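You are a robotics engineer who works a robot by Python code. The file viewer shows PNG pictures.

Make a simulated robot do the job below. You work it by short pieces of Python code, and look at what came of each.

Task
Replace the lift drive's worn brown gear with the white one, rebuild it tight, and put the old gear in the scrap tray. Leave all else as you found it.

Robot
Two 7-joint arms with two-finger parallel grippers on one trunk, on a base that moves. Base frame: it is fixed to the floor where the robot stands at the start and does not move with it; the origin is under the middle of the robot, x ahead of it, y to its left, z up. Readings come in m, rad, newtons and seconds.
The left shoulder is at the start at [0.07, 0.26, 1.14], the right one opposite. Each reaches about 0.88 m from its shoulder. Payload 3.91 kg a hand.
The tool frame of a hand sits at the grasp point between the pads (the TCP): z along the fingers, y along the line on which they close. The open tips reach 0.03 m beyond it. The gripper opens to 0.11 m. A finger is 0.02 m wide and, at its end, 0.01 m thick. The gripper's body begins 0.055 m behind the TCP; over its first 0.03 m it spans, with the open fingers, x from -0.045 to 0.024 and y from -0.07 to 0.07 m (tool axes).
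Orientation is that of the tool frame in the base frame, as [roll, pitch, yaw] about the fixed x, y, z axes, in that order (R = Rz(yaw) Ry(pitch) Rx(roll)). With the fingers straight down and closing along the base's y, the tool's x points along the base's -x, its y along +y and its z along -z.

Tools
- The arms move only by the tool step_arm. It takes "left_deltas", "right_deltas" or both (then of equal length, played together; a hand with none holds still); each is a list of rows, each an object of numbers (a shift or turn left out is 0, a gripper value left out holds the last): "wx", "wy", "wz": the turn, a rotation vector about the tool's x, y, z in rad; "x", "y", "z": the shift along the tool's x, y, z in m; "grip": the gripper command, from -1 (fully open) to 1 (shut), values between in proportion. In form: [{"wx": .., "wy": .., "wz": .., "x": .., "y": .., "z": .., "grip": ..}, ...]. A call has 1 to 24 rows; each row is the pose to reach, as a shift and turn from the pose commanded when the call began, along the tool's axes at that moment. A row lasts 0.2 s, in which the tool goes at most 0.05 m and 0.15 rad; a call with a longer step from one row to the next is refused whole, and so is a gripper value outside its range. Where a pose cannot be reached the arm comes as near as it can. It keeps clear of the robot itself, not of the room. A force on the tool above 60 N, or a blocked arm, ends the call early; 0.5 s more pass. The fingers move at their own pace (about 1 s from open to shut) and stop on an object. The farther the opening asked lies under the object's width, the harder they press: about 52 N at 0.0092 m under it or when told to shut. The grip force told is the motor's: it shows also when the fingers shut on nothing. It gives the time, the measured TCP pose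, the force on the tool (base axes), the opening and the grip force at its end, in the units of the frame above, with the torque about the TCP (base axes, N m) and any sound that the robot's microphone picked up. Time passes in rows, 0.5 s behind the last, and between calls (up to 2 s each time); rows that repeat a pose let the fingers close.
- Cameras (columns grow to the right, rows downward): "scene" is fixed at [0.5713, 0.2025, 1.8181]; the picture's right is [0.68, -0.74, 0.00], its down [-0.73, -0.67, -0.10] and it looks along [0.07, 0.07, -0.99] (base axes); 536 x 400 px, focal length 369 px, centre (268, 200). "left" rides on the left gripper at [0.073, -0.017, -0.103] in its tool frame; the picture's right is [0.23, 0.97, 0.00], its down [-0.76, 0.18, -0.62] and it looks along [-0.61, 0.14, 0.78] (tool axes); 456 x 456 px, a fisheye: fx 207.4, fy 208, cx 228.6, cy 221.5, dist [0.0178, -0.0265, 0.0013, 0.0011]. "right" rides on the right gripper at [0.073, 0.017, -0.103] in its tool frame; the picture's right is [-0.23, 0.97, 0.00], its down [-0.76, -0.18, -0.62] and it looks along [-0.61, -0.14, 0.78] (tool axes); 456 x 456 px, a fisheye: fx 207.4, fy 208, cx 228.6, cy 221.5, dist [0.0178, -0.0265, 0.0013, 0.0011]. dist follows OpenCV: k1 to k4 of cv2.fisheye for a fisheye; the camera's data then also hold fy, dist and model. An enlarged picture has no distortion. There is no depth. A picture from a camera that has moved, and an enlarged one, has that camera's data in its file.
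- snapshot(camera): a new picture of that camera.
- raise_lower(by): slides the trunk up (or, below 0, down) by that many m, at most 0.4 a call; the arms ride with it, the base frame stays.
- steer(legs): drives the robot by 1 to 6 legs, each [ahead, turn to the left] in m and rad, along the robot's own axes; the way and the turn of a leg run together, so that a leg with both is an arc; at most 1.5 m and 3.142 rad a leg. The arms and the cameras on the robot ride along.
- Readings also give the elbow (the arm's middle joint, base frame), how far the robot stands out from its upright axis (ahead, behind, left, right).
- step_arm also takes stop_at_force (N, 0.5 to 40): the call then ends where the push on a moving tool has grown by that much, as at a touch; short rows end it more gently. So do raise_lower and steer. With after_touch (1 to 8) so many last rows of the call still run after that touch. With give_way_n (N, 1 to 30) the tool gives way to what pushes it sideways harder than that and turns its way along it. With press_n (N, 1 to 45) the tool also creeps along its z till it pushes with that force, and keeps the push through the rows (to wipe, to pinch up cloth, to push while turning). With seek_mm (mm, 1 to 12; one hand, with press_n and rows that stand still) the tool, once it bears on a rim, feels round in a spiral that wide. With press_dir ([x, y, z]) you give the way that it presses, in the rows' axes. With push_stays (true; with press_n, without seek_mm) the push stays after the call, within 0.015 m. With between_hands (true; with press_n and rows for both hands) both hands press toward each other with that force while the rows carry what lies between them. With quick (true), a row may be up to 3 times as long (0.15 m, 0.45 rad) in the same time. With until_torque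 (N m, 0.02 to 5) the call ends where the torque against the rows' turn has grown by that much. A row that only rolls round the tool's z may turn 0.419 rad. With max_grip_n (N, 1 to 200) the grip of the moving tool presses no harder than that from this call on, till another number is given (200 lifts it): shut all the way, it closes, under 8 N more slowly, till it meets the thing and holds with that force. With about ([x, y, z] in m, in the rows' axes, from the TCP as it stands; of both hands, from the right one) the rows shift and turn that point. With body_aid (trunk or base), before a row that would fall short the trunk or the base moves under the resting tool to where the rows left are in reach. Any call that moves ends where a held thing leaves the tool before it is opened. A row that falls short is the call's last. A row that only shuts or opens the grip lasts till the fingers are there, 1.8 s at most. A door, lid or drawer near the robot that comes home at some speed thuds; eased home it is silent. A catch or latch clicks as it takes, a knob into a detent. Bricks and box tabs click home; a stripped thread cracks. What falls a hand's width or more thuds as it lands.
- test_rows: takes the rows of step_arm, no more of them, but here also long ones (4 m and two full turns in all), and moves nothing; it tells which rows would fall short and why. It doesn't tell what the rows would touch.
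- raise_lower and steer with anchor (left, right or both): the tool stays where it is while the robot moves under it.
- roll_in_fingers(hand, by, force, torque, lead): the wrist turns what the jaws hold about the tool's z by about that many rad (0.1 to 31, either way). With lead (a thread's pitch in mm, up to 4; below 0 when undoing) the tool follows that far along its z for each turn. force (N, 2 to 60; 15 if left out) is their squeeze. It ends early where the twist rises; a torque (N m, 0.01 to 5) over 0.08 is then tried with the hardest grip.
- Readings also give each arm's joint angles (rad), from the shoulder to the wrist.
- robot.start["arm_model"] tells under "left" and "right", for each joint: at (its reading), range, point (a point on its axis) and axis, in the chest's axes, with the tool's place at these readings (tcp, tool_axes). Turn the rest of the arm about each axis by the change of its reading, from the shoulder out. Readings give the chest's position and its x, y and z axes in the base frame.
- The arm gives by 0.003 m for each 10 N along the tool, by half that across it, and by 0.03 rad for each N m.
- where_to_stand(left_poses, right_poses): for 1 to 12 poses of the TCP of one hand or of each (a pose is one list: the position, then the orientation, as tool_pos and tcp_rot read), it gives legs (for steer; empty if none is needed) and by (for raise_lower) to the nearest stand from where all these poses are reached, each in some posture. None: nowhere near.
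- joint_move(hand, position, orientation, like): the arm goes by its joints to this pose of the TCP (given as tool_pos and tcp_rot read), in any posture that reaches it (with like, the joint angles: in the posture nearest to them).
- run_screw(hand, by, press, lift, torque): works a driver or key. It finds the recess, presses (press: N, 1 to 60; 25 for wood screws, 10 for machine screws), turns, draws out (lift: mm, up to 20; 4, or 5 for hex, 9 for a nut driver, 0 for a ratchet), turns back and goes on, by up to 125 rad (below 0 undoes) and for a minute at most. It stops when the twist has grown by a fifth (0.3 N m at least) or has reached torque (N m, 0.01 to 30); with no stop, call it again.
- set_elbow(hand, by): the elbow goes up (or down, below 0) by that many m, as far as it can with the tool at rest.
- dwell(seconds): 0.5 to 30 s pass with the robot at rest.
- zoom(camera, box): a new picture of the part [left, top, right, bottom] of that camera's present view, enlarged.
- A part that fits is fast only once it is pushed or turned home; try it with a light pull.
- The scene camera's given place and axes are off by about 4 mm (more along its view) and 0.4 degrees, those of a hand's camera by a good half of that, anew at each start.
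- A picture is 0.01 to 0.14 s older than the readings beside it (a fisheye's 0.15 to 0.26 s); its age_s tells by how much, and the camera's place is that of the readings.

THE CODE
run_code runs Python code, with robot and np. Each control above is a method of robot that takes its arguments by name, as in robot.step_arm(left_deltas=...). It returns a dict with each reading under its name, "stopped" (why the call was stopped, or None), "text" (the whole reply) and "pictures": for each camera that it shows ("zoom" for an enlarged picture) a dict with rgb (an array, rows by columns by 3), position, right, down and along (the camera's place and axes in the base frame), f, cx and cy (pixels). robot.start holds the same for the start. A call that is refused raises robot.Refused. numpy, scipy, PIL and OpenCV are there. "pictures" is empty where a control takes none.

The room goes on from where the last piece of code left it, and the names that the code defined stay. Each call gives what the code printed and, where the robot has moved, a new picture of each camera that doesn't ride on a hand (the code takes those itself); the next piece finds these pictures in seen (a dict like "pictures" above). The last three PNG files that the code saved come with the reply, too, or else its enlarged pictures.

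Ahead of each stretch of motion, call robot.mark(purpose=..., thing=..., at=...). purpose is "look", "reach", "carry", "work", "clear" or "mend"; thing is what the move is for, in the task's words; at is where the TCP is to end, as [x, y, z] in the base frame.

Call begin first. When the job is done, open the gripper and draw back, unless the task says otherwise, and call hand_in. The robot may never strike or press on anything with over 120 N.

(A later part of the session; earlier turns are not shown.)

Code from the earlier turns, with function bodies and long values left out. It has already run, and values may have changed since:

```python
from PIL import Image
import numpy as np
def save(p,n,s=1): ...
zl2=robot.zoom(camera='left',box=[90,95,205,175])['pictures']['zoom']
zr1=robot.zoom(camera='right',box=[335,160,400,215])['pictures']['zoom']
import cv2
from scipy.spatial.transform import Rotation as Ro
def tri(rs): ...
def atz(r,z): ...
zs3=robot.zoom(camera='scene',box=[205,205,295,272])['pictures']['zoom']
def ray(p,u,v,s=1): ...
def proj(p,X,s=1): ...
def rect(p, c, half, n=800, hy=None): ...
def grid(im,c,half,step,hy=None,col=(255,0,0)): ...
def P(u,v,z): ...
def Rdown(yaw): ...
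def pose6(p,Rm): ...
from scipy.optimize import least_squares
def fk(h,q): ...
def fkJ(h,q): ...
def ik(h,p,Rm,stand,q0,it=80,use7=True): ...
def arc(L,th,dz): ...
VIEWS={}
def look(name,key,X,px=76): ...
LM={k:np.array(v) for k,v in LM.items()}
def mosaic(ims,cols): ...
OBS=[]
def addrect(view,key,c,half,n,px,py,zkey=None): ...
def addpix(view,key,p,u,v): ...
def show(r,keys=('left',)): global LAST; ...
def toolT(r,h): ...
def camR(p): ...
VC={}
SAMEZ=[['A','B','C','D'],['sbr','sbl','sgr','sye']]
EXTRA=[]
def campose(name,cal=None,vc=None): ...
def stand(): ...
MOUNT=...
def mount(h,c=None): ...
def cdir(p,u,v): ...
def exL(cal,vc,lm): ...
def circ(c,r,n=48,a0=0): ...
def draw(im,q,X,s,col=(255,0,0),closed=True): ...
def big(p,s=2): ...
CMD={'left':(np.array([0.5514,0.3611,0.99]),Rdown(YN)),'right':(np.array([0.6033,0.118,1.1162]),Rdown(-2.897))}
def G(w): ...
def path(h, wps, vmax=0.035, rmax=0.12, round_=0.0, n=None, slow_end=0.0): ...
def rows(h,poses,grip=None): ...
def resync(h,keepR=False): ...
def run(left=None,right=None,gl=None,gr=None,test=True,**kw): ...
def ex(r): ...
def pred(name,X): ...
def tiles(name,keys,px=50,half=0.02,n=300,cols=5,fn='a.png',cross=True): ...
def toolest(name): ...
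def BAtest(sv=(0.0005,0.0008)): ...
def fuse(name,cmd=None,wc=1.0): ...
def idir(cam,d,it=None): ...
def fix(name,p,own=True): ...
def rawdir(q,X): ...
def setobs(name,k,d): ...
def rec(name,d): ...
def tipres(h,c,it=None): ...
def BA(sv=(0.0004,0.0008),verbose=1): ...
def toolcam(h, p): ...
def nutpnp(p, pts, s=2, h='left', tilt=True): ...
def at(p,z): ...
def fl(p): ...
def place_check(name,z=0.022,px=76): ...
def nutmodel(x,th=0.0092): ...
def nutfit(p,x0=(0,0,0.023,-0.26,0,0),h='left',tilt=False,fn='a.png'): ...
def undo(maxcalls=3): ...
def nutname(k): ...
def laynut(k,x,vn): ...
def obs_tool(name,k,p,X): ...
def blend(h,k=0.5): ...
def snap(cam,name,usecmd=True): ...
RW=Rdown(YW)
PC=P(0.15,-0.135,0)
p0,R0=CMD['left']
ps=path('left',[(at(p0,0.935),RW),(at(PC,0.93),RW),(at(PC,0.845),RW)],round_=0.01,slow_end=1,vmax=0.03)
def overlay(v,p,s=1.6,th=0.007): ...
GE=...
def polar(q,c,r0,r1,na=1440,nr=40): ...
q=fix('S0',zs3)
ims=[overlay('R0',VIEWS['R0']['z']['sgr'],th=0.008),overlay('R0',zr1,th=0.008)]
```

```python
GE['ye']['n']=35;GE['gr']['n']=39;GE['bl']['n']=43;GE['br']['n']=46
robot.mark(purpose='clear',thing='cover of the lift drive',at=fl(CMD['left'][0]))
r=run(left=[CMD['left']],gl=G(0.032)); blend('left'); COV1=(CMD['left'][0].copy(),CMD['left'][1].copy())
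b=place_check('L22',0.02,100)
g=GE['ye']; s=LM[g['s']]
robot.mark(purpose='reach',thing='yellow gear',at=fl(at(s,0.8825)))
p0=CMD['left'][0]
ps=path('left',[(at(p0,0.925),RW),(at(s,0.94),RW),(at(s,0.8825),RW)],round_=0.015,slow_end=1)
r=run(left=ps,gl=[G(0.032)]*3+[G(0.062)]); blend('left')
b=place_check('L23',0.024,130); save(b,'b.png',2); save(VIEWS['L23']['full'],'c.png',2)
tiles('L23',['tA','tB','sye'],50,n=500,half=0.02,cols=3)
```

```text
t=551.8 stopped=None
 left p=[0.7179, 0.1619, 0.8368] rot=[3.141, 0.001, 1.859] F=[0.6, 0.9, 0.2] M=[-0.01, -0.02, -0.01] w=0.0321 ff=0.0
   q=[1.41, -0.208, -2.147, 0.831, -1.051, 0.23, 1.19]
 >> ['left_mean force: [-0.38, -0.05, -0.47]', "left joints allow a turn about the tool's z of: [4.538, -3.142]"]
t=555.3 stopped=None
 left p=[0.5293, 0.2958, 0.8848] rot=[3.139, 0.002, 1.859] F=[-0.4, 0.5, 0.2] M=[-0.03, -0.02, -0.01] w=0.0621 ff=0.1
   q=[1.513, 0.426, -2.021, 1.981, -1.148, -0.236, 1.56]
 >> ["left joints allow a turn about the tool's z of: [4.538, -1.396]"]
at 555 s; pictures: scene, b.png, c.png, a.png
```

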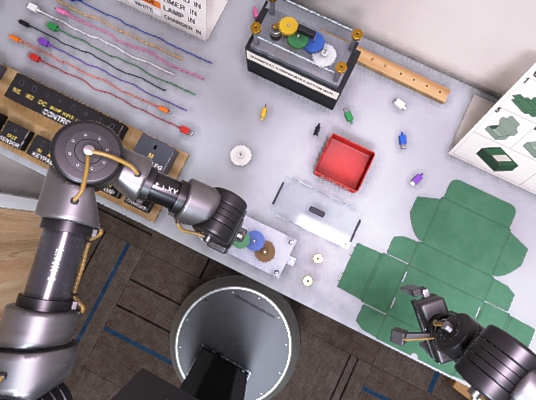

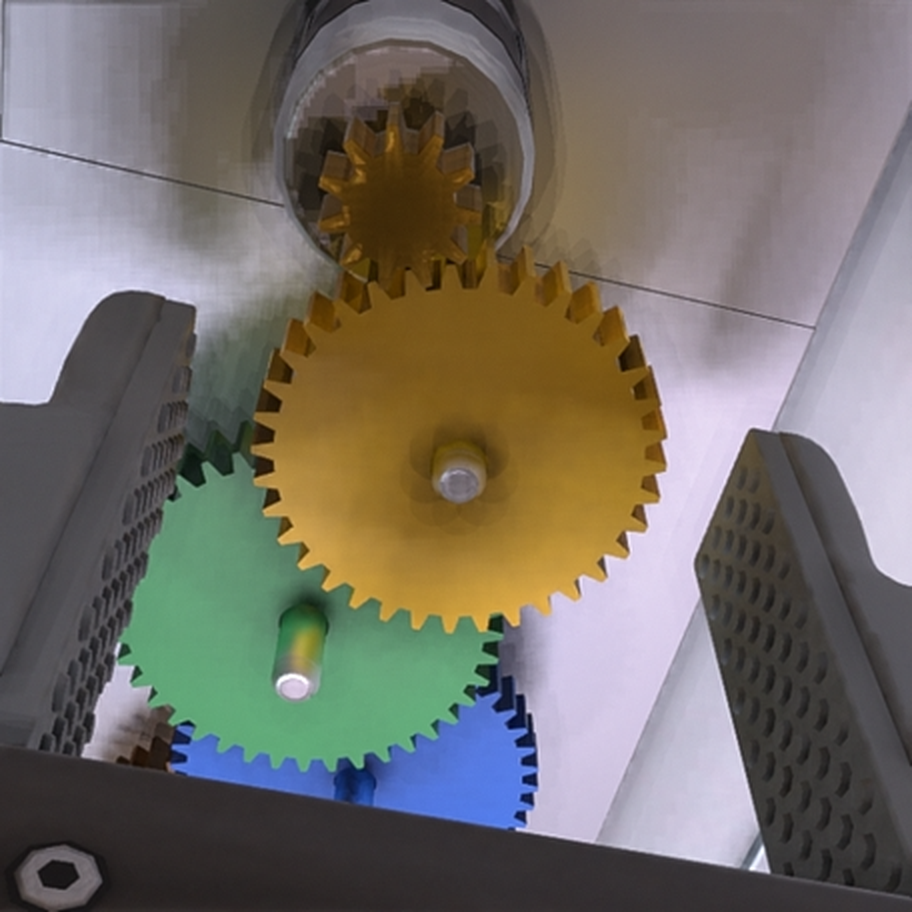

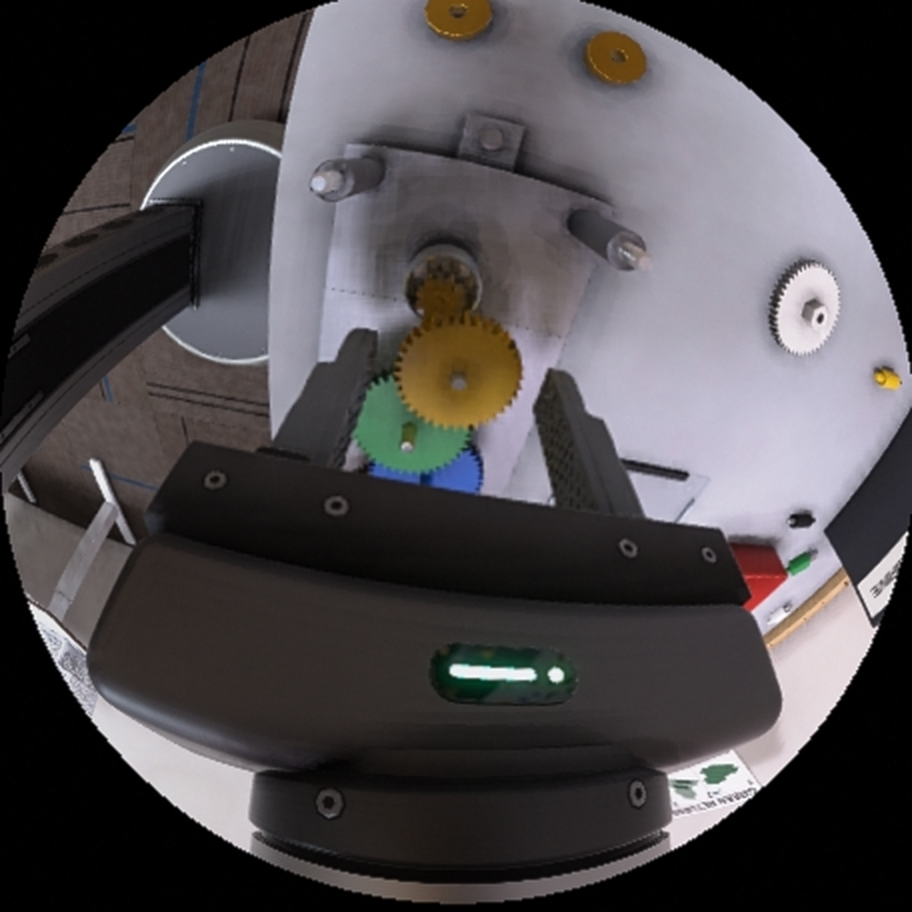

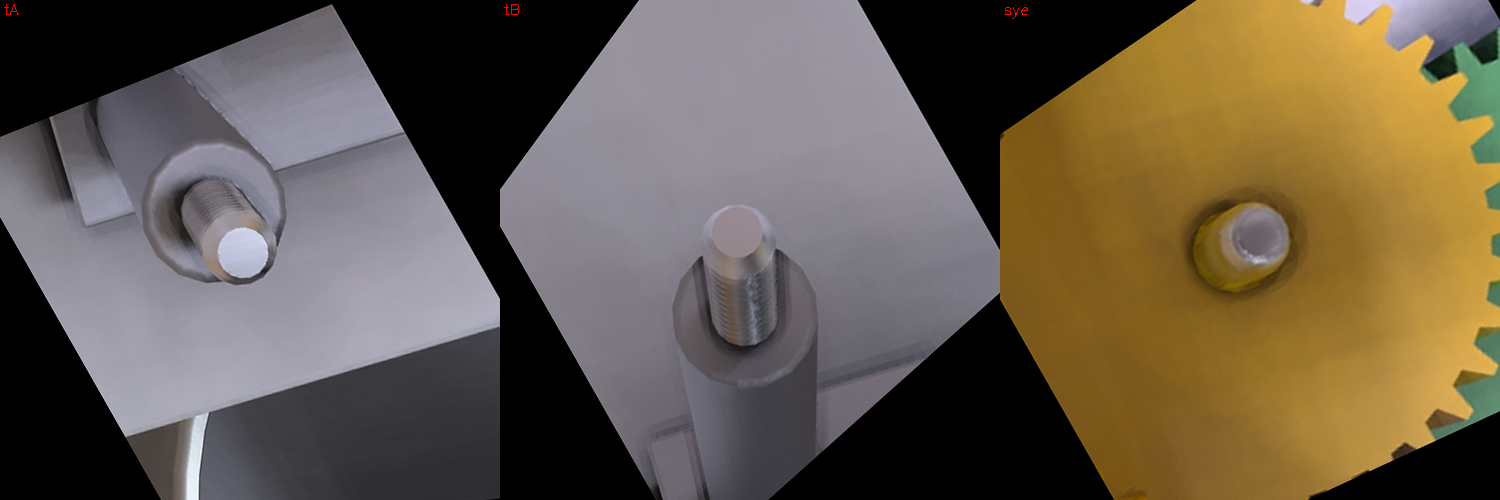

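```python
def loc(name,sv=(0.0008,0.001),setcmd=True):
    ob=[o for o in OBS if o[0]==name]; cam=VIEWS[name]['cam']
    def f(v):
        t,Rc=campose(name,vc=v); res=[v/np.r_[[sv[0]]*3,[sv[1]]*3]]
        for n,k,d in ob:
            d=idir(cam,d); e=Rc.T@(LM[k]-t); res.append((e-d*(e@d))/0.00012)
        return np.concatenate(res)
    r=least_squares(f,np.zeros(6),x_scale=1e-3); VC[name]=r.x; t,Rt=toolest(name)
    print('loc',t,Ro.from_matrix(Rt).as_euler('xyz'),'res mm',np.round(np.linalg.norm(r.fun[6:].reshape(-1,3),axis=1)*0.12,2),'| cmd',CMD[cam][0])
    if setcmd: CMD[cam]=(t,Rt)
    return t,Rt
rec('L23',{'tA':(243,252),'tB':(737,230),'sye':(1260,234)}); addpix('L23','sgr',b,294/2,685/2)
loc('L23')
pg=at(s,0.8822)
r=run(left=[(pg,RW)]*2,gl=[G(0.056),1.0],max_grip_n=15)
b=place_check('L24',0.024,130); save(b,'b.png',2); tiles('L24',['tA','tB','sye'],50,n=500,half=0.02,cols=3)
```

```text
loc [0.5286 0.295  0.8814] [ 3.1396 -0.0003  1.8588] res mm [0.2  0.16 0.28 0.13] | cmd [0.5287 0.2958 0.8836]
t=557.1 stopped=None
 left p=[0.5283, 0.2974, 0.8834] rot=[3.139, 0.001, 1.867] F=[0.2, 0.0, 0.9] M=[0.05, 0.0, -0.01] w=0.0425 ff=14.0
   q=[1.513, 0.429, -2.019, 1.983, -1.15, -0.234, 1.567]
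 >> ["left joints allow a turn about the tool's z of: [4.538, -1.396]"]
at 557 s; pictures: scene, b.png, a.png
```

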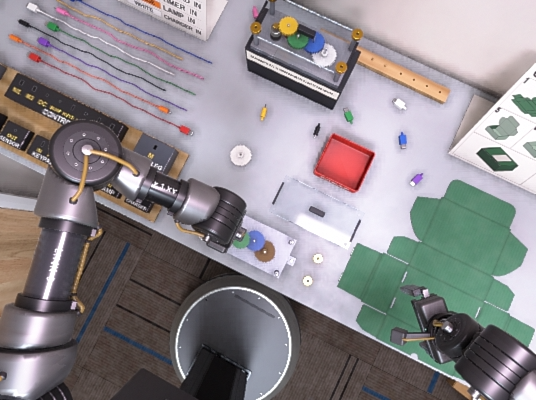

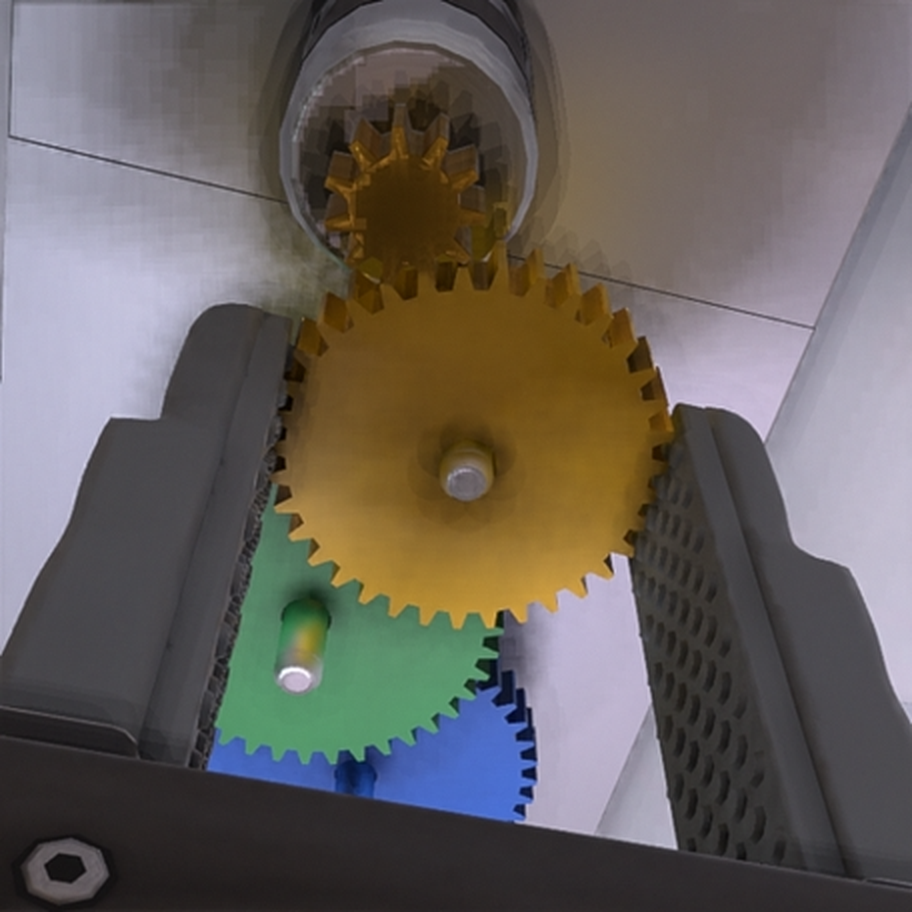

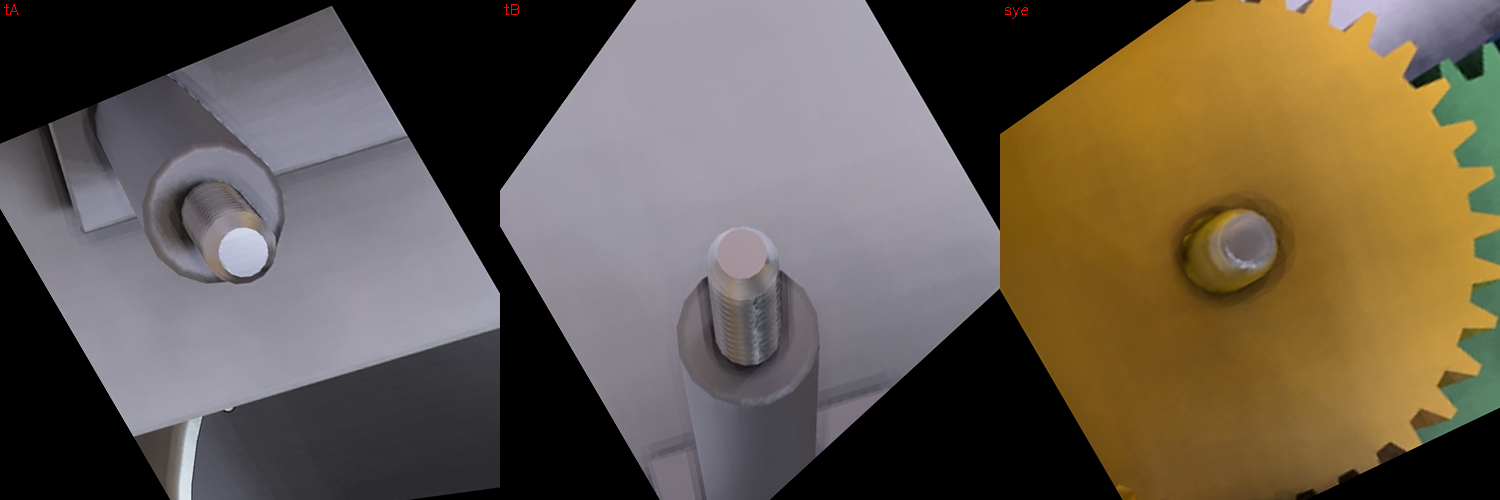

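```python
rec('L24',{'tA':(243,252),'tB':(741,252),'sye':(1245,240)}); addpix('L24','sgr',b,295/2,679/2)
BA(sv=(0.0006,0.0008),verbose=2)
for n in ('L23','L24'):
    t,Rt=toolest(n); print(n,t,VIEWS[n]['rd']['left_tool_pos'],VIEWS[n]['raw']-Rt@MOUNT['left'][0],'gear top in tool',Rt.T@(at(LM['sye'],0.8587)-t))
```

```text
rms mm 0.131 [('L24', 'sye', 0.65)]
left [-0.78  1.68 -1.17 -1.74 -0.35 -2.51] +- [0.32 0.39 0.7  1.6  1.48 1.41] [0.0022 0.0009 0.0018]
right [-0.03 -4.25  0.58  0.77  4.68  3.97] +- [0.98 0.83 1.11 2.35 1.69 1.55] [-0.005   0.0007 -0.0003]
scene [-5.09 -0.87  1.43  6.42 -2.92 -1.32] +- [3.05 2.18 3.19 3.71 4.86 1.93] [-0.0022  0.0056 -0.0024]
L0 [-0.83 -0.78 -0.75  0.25 -0.59 -0.02]
L1 [ 0.97  0.82  1.18  0.09  0.3  -0.44]
L12 [-0.18  0.36 -1.   -0.12 -0.33  0.39]
L15 [ 0.12  0.31 -0.36 -0.12  0.47 -0.86]
L18 [ 0.61  0.08 -0.42  0.01  0.93 -0.54]
L19 [-0.2  -0.37 -0.64  0.21 -0.35  0.26]
L2 [ 0.85  0.32  0.37 -0.71 -0.18  1.67]
L20 [-0.14 -0.83  1.4   0.01 -0.18  0.03]
L23 [-0.66 -1.05  1.81  0.09  0.06 -0.39]
L24 [-0.14  0.17  0.31  0.09 -0.22  0.32]
L3 [ 0.16 -0.05 -1.84  0.28  0.3  -0.12]
L9 [ 0.12  0.96  0.11 -0.2   0.03  0.01]
R0 [-0.24  0.25 -0.12  0.32  0.05  0.09]
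R1 [ 0.24 -0.51  0.16 -0.29  0.12  0.06]
S0 [-0.1  -0.02  0.03  0.08 -0.04 -0.02]
A [0.4625 0.3393 0.8829] [0.32 0.36 0.69]
B [0.547  0.3644 0.8829] [0.33 0.36 0.69]
C [0.6089 0.1569 0.8828] [0.43 0.52 0.69]
D [0.5243 0.1319 0.8827] [0.41 0.53 0.69]
sbl [0.5472 0.231  0.8624] [0.34 0.43 0.71]
sbr [0.5446 0.1921 0.8622] [0.36 0.46 0.71]
sgr [0.5246 0.2608 0.8623] [0.31 0.39 0.7 ]
sye [0.5281 0.2957 0.8623] [0.3  0.36 0.71]
tA [0.4625 0.3394 0.8796] [0.33 0.37 0.72]
tB [0.547  0.3645 0.8796] [0.33 0.36 0.72]
wh [0.6934 0.4208 0.8158] [0.54 0.49 0.86]
L23 [0.5285 0.2952 0.8819] [0.5293, 0.2958, 0.8848] [0.5282 0.2958 0.8821] gear top in tool [ 0.0006 -0.0003  0.0232]
L24 [0.5284 0.2966 0.883 ] [0.5283, 0.2974, 0.8834] [0.5286 0.2965 0.8834] gear top in tool [-0.0007 -0.0006  0.0243]
at 557 s; pictures: none, as the robot has not moved
```

```python
GS={'ye':P(0.12,0.18,0),'gr':P(0.215,0.035,0),'bl':P(0.12,0.035,0)}
CMD['left']=(toolest('L24')[0],RW)
robot.mark(purpose='carry',thing='yellow gear',at=fl(at(GS['ye'],0.841)))
p0,R0=CMD['left']; GP={'ye':p0.copy()}
r=run(left=[(p0+[0,0,d],R0) for d in (0.002,0.006,0.012,0.019,0.027,0.036,0.046)]); blend('left',0.3)
b=place_check('L25',0.024,130); save(b,'b.png',2); save(VIEWS['L25']['full'],'c.png',2)
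```

```text
t=558.9 stopped=None
 left p=[0.5271, 0.2962, 0.9294] rot=[3.138, 0.001, 1.867] F=[-0.5, -0.1, 0.3] M=[0.0, -0.02, 0.02] w=0.0425 ff=13.8
   q=[1.609, 0.44, -1.993, 2.068, -1.194, -0.161, 1.642]
 >> ["left joints allow a turn about the tool's z of: [4.712, -1.396]"]
at 559 s; pictures: scene, b.png, c.png
```

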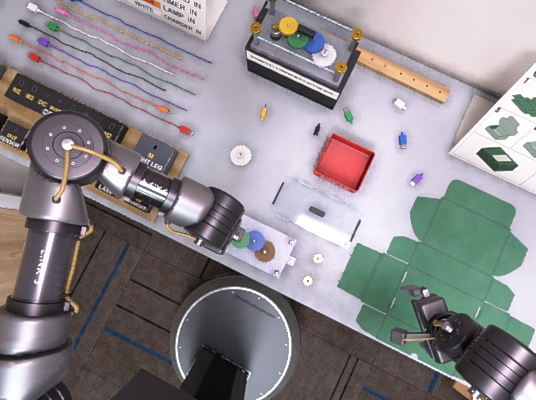

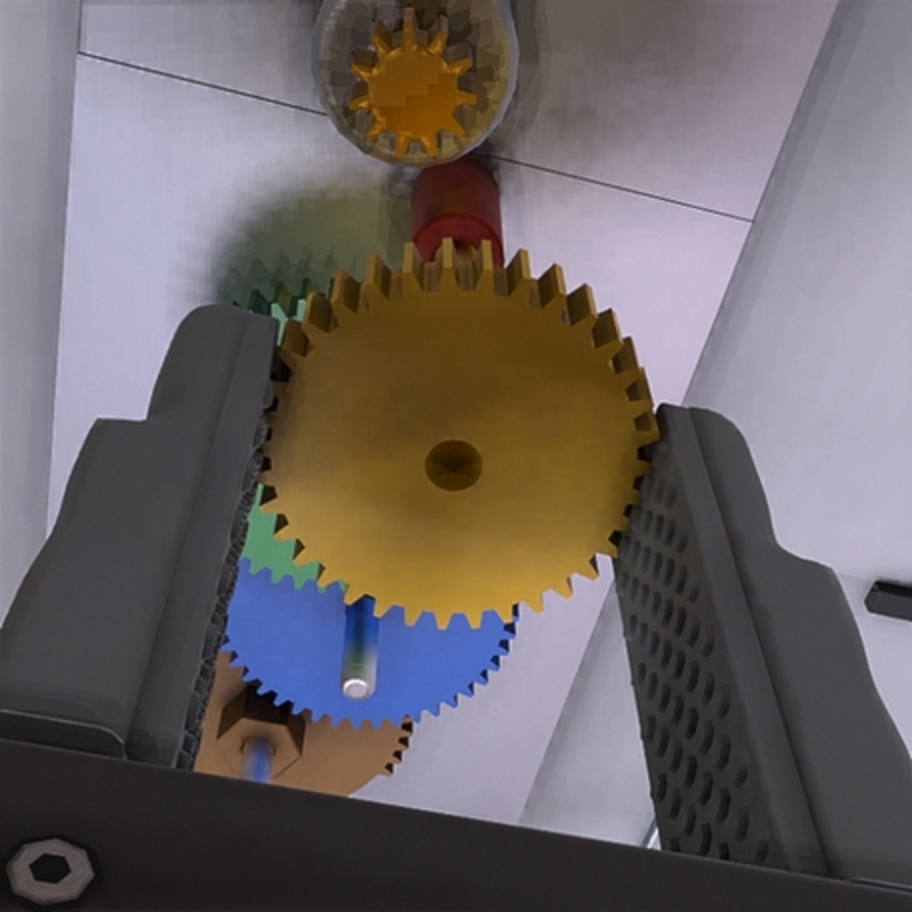

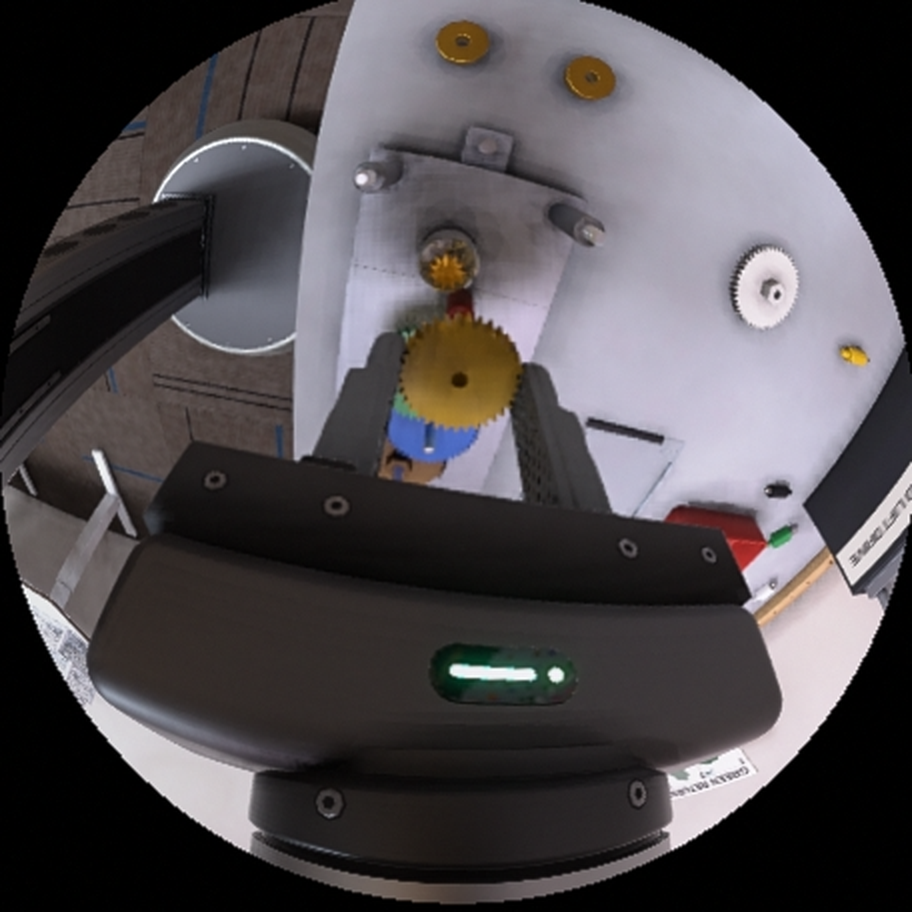

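```python
GN={'ye':'yellow gear','gr':'green gear','bl':'blue gear','br':'worn brown gear','wh':'white gear'}
def laygear(k,zc,opening,vn,guard=0.005):
    p0,R0=CMD['left']
    ps=path('left',[(at(GS[k],max(p0[2]-0.002,0.925)),RW),(at(GS[k],zc+guard),RW)],round_=0.012,slow_end=1)
    run(left=ps); blend('left',0.3)
    r=run(left=[(at(GS[k],zc+d),RW) for d in np.arange(guard-0.002,-0.0045,-0.002)],stop_at_force=3)
    if r['stopped']: CMD['left']=(at(GS[k],r['left_tool_pos'][2]),RW)
    b=place_check(vn+'a',0.024,130); return r,b
r,b=laygear('ye',0.8416,0.062,'L26'); save(b,'b.png',2)
```

```text
t=561.5 stopped=None
 left p=[0.5978, 0.4558, 0.8473] rot=[-3.138, 0.0, 1.857] F=[-0.1, 0.1, 0.2] M=[-0.01, 0.0, 0.01] w=0.0425 ff=14.2
   q=[1.475, 0.613, -2.075, 1.496, -1.007, -0.035, 0.934]
 >> ["left joints allow a turn about the tool's z of: [4.014, -2.269]"]
t=563.0 stopped=stopped in row 4 (left hand): the force on the tool changed by as much as was asked; the commanded pose now lies on the row's line, as far along as the tool got
 left p=[0.5995, 0.4554, 0.8402] rot=[-3.14, 0.0, 1.859] F=[0.2, -0.1, -0.1] M=[0.02, -0.01, -0.01] w=0.0425 ff=13.7
   q=[1.461, 0.606, -2.075, 1.478, -0.998, -0.037, 0.927]
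 >> ["left joints allow a turn about the tool's z of: [4.014, -2.269]", "stopped in row 4 (left hand): the force on the tool changed by as much as was asked; the commanded pose now lies on the row's line, as far along as the tool got"]
at 563 s; pictures: scene, b.png
```

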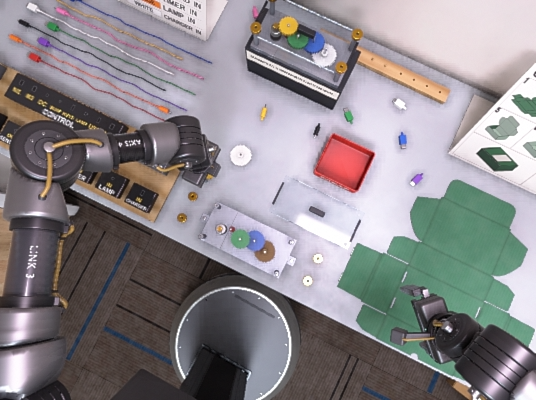

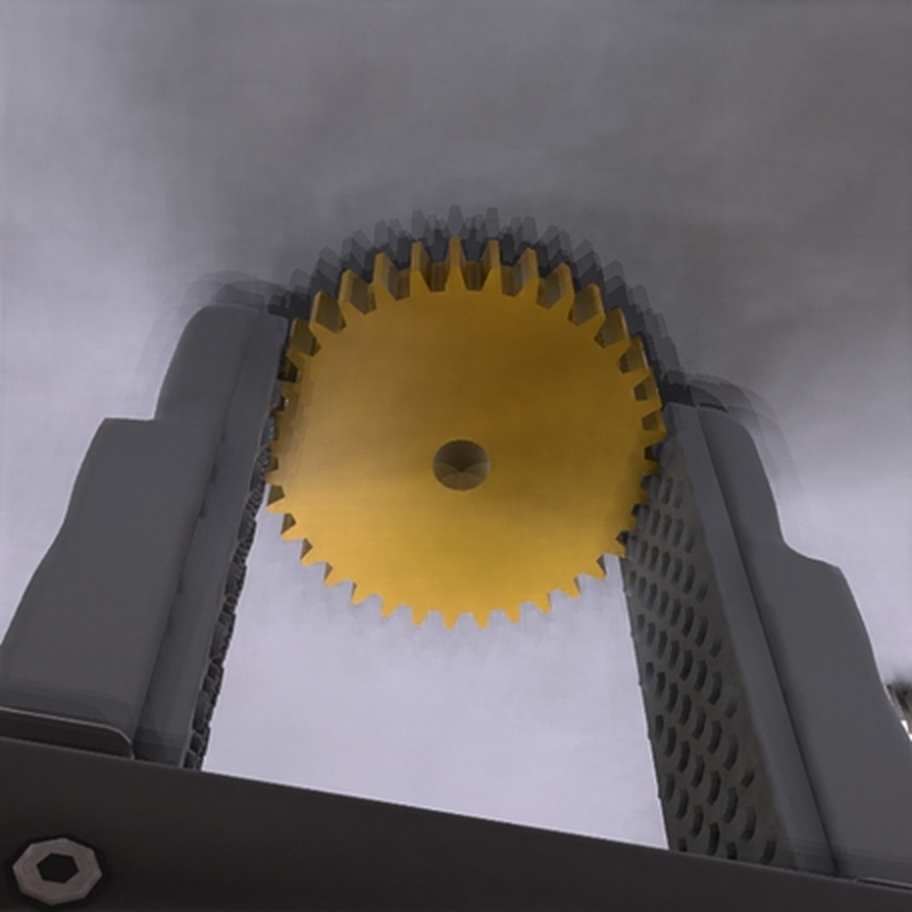

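```python
GE['ye']['z']=0.8593;GE['gr']['z']=0.8503;GE['bl']['z']=0.8413;GE['br']['z']=0.8323
GL={}
def release(k,opening,vn):
    robot.mark(purpose='clear',thing=GN[k],at=fl(CMD['left'][0]))
    run(left=[CMD['left']],gl=G(opening)); blend('left',0.4); b=place_check(vn+'b',0.024,130); GL[k]=(CMD['left'][0].copy(),vn+'b'); return b
b0=release('ye',0.062,'L26')
def reachgear(k,opening,vn,keys):
    g=GE[k]; s=LM[g['s']]; zt=g['z']+0.0238
    robot.mark(purpose='reach',thing=GN[k],at=fl(at(s,zt)))
    p0=CMD['left'][0]
    ps=path('left',[(at(p0,0.93),RW),(at(s,0.935),RW),(at(s,zt),RW)],round_=0.013,slow_end=1)
    run(left=ps,gl=[None]*3+[G(opening)]); blend('left',0.4)
    b=place_check(vn,0.024,140); tiles(vn,keys,50,n=400,half=0.012,cols=4); return b
b=reachgear('gr',0.066,'L27',['tA','tB','sye','sgr']); Image.fromarray(mosaic([big(b0,1.7),big(b,1.7)],2)).save('b.png')
```

```text
t=563.5 stopped=None
 left p=[0.5997, 0.4555, 0.84] rot=[-3.14, 0.0, 1.859] F=[-0.8, -0.6, -0.1] M=[0.01, 0.0, 0.02] w=0.0624 ff=0.1
   q=[1.461, 0.606, -2.075, 1.477, -0.998, -0.037, 0.927]
 >> ['left_mean force: [0.03, -0.27, 0.26]', "left joints allow a turn about the tool's z of: [4.014, -2.269]"]
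t=566.7 stopped=None
 left p=[0.5263, 0.2603, 0.8745] rot=[-3.14, 0.0, 1.859] F=[-0.1, 1.2, -0.5] M=[0.01, -0.02, -0.01] w=0.0658 ff=0.0
   q=[1.449, 0.344, -1.977, 1.951, -1.19, -0.269, 1.621]
 >> ["left joints allow a turn about the tool's z of: [4.712, -1.396]"]
at 567 s; pictures: scene, a.png, b.png
```

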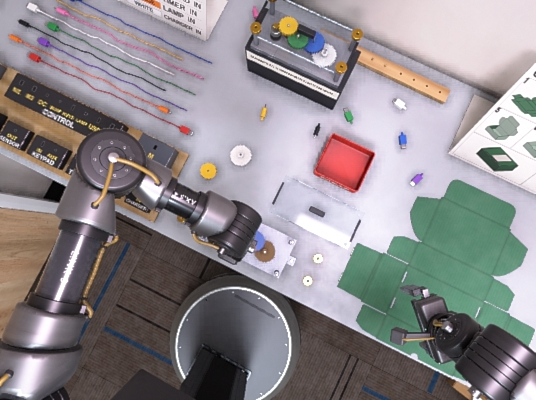

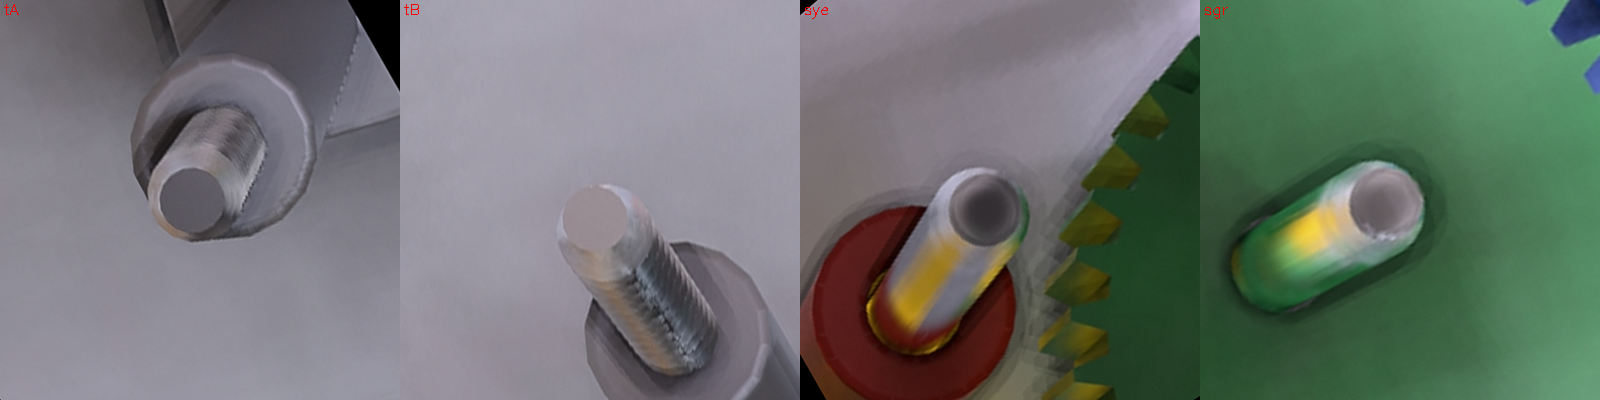

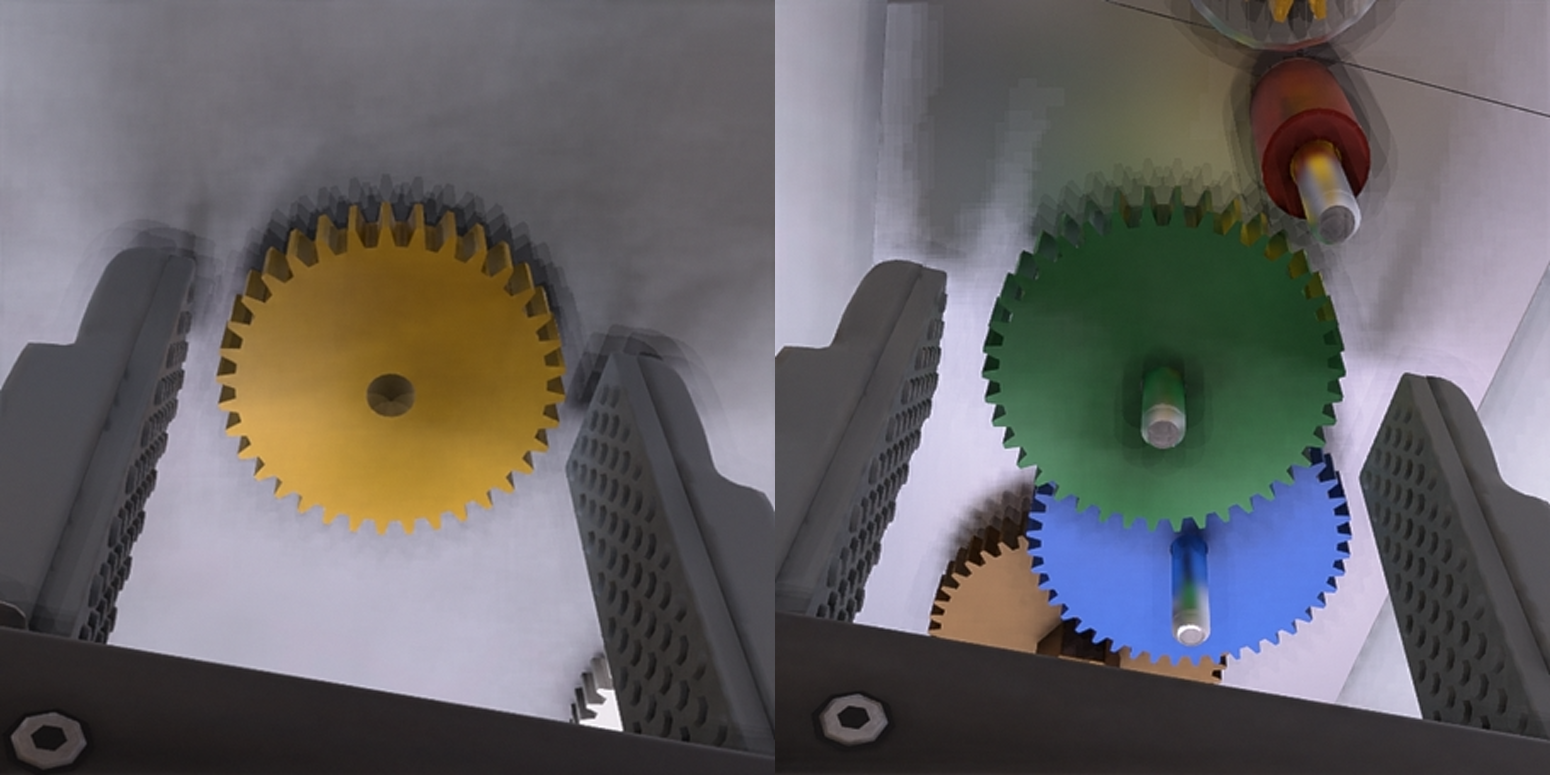

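```python
OBS[:]=[o for o in OBS if not(o[0]=='L24' and o[1]=='sye')]
rec('L27',{'tA':(192,200),'tB':(594,219),'sye':(984,210),'sgr':(1386,203)}); addpix('L27','sbl',b,415.5/1.7,634/1.7)
loc('L27')
def gripgear(k,opening):
    g=GE[k]; s=LM[g['s']]; pg=at(s,g['z']+0.0235)
    run(left=[(pg,RW)],gl=1.0,max_grip_n=15); GP[k]=pg
def liftgear(k,vn,top=0.93):
    robot.mark(purpose='carry',thing=GN[k],at=fl(at(GS[k],0.84)))
    p0,R0=CMD['left']; ps=path('left',[(at(p0,top),R0)],vmax=0.01)
    run(left=ps); blend('left',0.3); return place_check(vn,0.024,140)
gripgear('gr',0.066); b0=place_check('L28',0.024,140)
b=liftgear('gr','L29'); Image.fromarray(mosaic([big(b0,1.7),big(b,1.7)],2)).save('b.png')
```

```text
loc [0.5262 0.2597 0.875 ] [-3.1392  0.0029  1.8583] res mm [0.13 0.27 0.15 0.37 0.27] | cmd [0.5253 0.2606 0.8743]
t=568.1 stopped=None
 left p=[0.5251, 0.2623, 0.8741] rot=[3.138, -0.002, 1.867] F=[0.0, -0.4, 0.4] M=[0.02, 0.02, -0.01] w=0.0487 ff=2.8
   q=[1.456, 0.342, -1.997, 1.958, -1.176, -0.276, 1.639]
 >> ["left joints allow a turn about the tool's z of: [4.712, -1.396]"]
t=569.9 stopped=None
 left p=[0.5218, 0.2631, 0.9304] rot=[3.138, -0.002, 1.867] F=[1.1, 0.6, 0.3] M=[-0.01, -0.01, 0.0] w=0.0482 ff=13.5
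   q=[1.562, 0.358, -1.936, 2.073, -1.251, -0.187, 1.742]
 >> ["left joints allow a turn about the tool's z of: [4.712, -1.222]"]
at 570 s; pictures: scene, b.png
```

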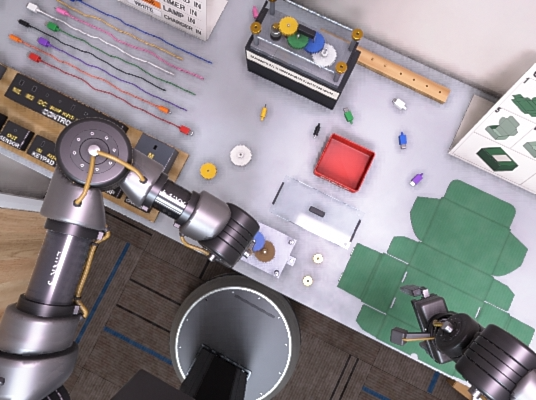

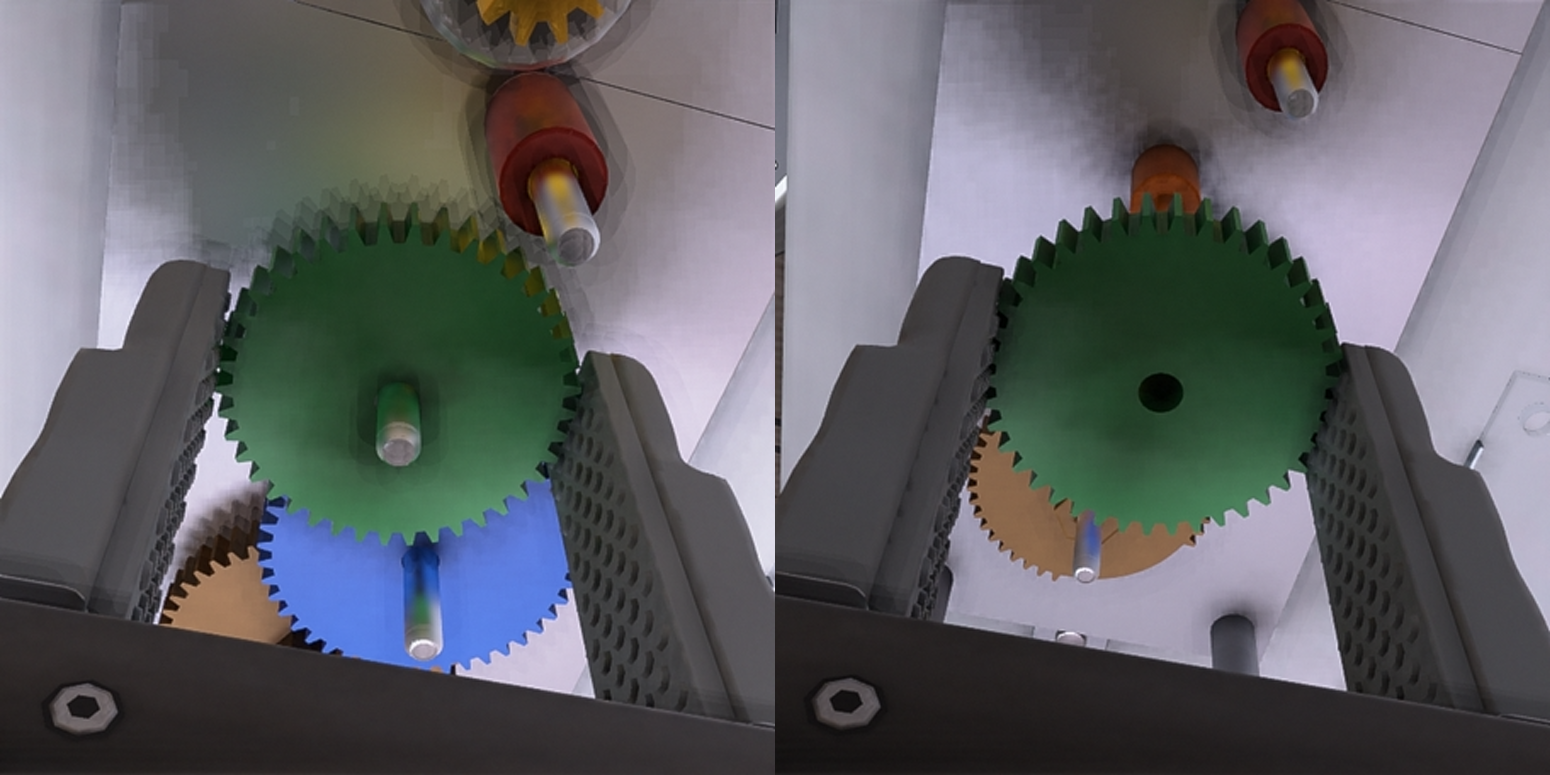

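```python
r,b=laygear('gr',0.8402,0.066,'L30',guard=0.003)
if r['stopped']:
    b0=release('gr',0.066,'L30')
    b=reachgear('bl',0.071,'L31',['sye','sgr','sbl','sbr']); Image.fromarray(mosaic([big(b0,1.7),big(b,1.7)],2)).save('b.png')
```

```text
t=572.7 stopped=None
 left p=[0.7316, 0.3448, 0.8452] rot=[-3.14, -0.003, 1.858] F=[0.4, -0.2, 0.3] M=[-0.03, 0.02, 0.0] w=0.0482 ff=12.8
   q=[1.415, 0.103, -2.093, 0.813, -1.065, 0.237, 0.857]
 >> ["left joints allow a turn about the tool's z of: [4.189, -2.618]"]
t=573.9 stopped=stopped in row 3 (left hand): the force on the tool changed by as much as was asked; the commanded pose now lies on the row's line, as far along as the tool got
 left p=[0.7322, 0.3443, 0.8393] rot=[-3.141, -0.003, 1.86] F=[0.5, -0.2, 0.8] M=[0.04, -0.02, 0.0] w=0.0482 ff=12.7
   q=[1.405, 0.096, -2.094, 0.798, -1.059, 0.237, 0.853]
 >> ["left joints allow a turn about the tool's z of: [4.189, -2.618]", "stopped in row 3 (left hand): the force on the tool changed by as much as was asked; the commanded pose now lies on the row's line, as far along as the tool got"]
t=574.4 stopped=None
 left p=[0.7324, 0.3442, 0.839] rot=[-3.141, -0.003, 1.86] F=[0.5, 0.2, 0.0] M=[0.0, 0.05, 0.04] w=0.0659 ff=0.1
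   q=[1.405, 0.096, -2.096, 0.794, -1.058, 0.239, 0.852]
 >> ['left_mean force: [0.05, 0.25, 0.42]', "left joints allow a turn about the tool's z of: [4.189, -2.618]"]
t=577.6 stopped=None
 left p=[0.5455, 0.2302, 0.8639] rot=[-3.141, -0.004, 1.86] F=[0.3, -0.2, -0.4] M=[0.02, 0.0, -0.03] w=0.0711 ff=0.1
   q=[1.447, 0.248, -1.981, 1.855, -1.18, -0.237, 1.632]
 >> ["left joints allow a turn about the tool's z of: [4.712, -1.396]"]
at 578 s; pictures: scene, a.png, b.png
```

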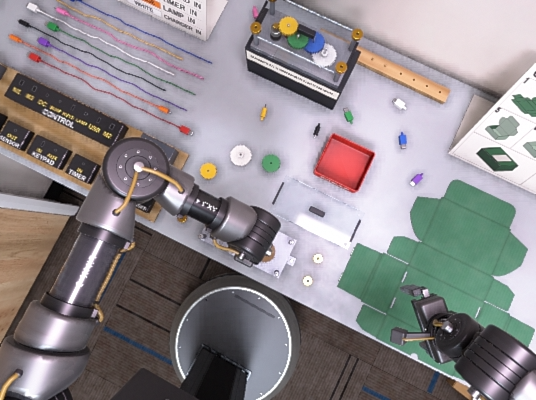

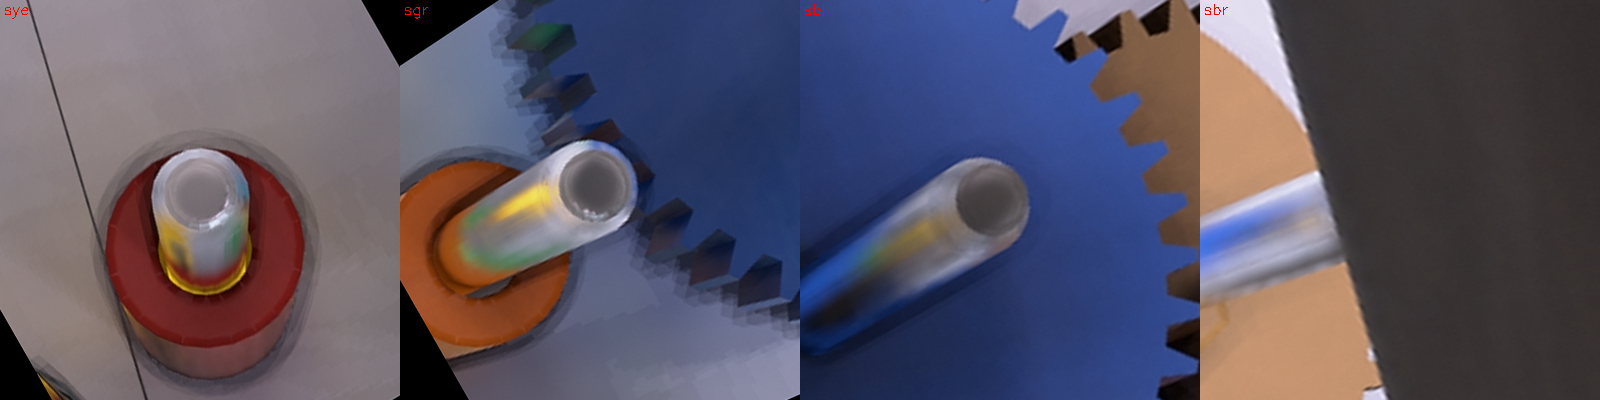

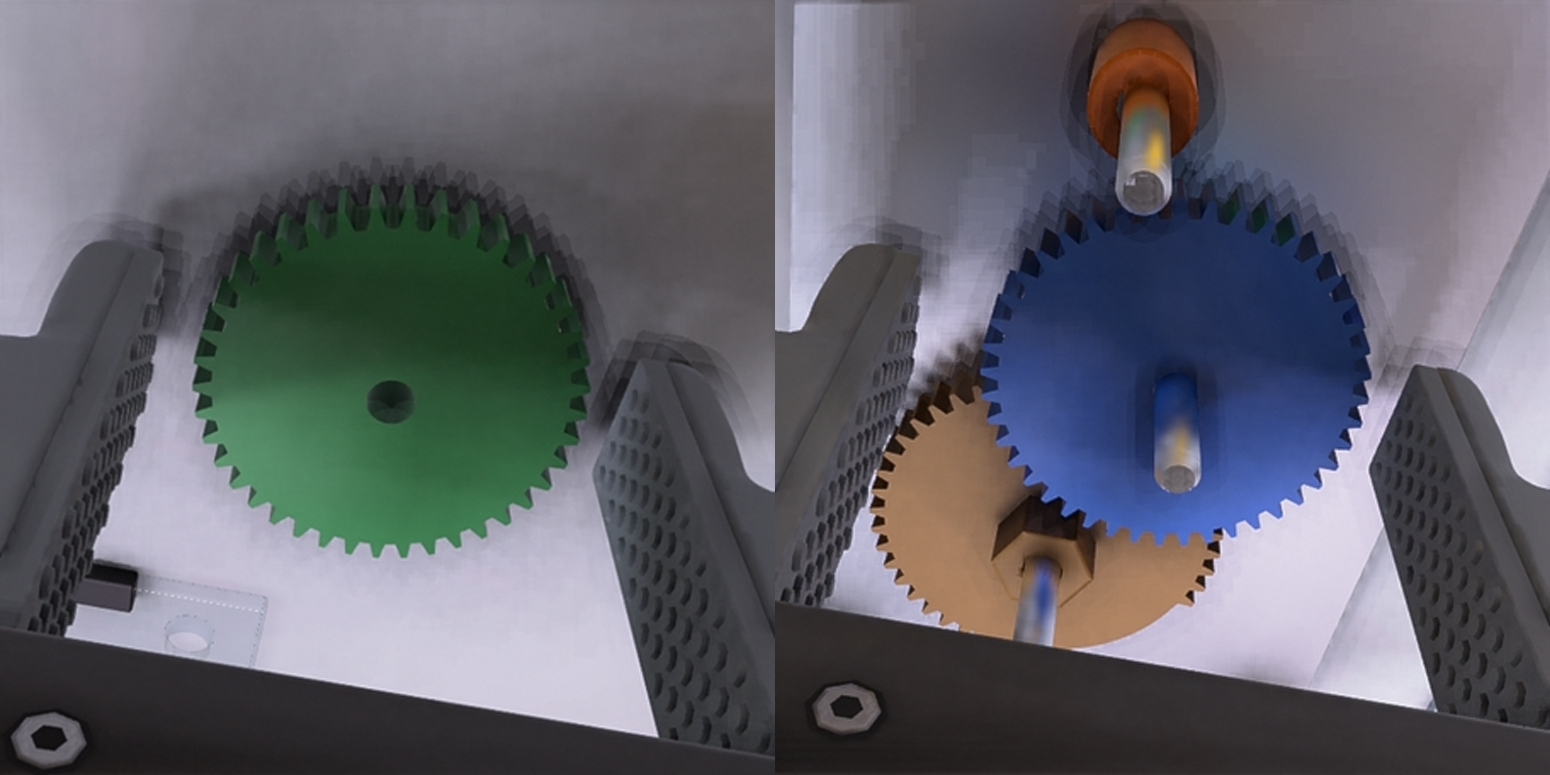

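```python
rec('L31',{'sye':(199,189),'sgr':(594,185),'sbl':(991,200)})
t,Rt=loc('L31'); CMD['left']=(t,RW)
print('off',RW.T@(at(LM['sbl'],GE['bl']['z']+0.0235)-t))
gripgear('bl',0.071); b0=place_check('L32',0.024,140)
b=liftgear('bl','L33'); Image.fromarray(mosaic([big(b0,1.7),big(b,1.7)],2)).save('b.png')
```

```text
loc [0.5448 0.2304 0.8649] [-3.1406 -0.004   1.8616] res mm [0.08 0.3  0.36] | cmd [0.5465 0.2307 0.8646]
off [-0.0001  0.0025  0.0001]
t=578.9 stopped=None
 left p=[0.5477, 0.2312, 0.8662] rot=[-3.141, -0.004, 1.86] F=[-0.6, -0.9, -0.1] M=[0.02, -0.01, -0.01] w=0.0562 ff=0.1
   q=[1.449, 0.248, -1.979, 1.845, -1.18, -0.23, 1.621]
 >> ["left joints allow a turn about the tool's z of: [4.712, -1.396]"]
t=581.1 stopped=None
 left p=[0.5477, 0.2312, 0.9277] rot=[-3.14, -0.004, 1.858] F=[-0.3, 0.4, 0.2] M=[-0.02, -0.07, -0.03] w=0.0525 ff=10.6
   q=[1.607, 0.251, -1.974, 1.965, -1.194, -0.115, 1.731]
 >> ["left joints allow a turn about the tool's z of: [4.887, -1.222]"]
at 581 s; pictures: scene, b.png
```

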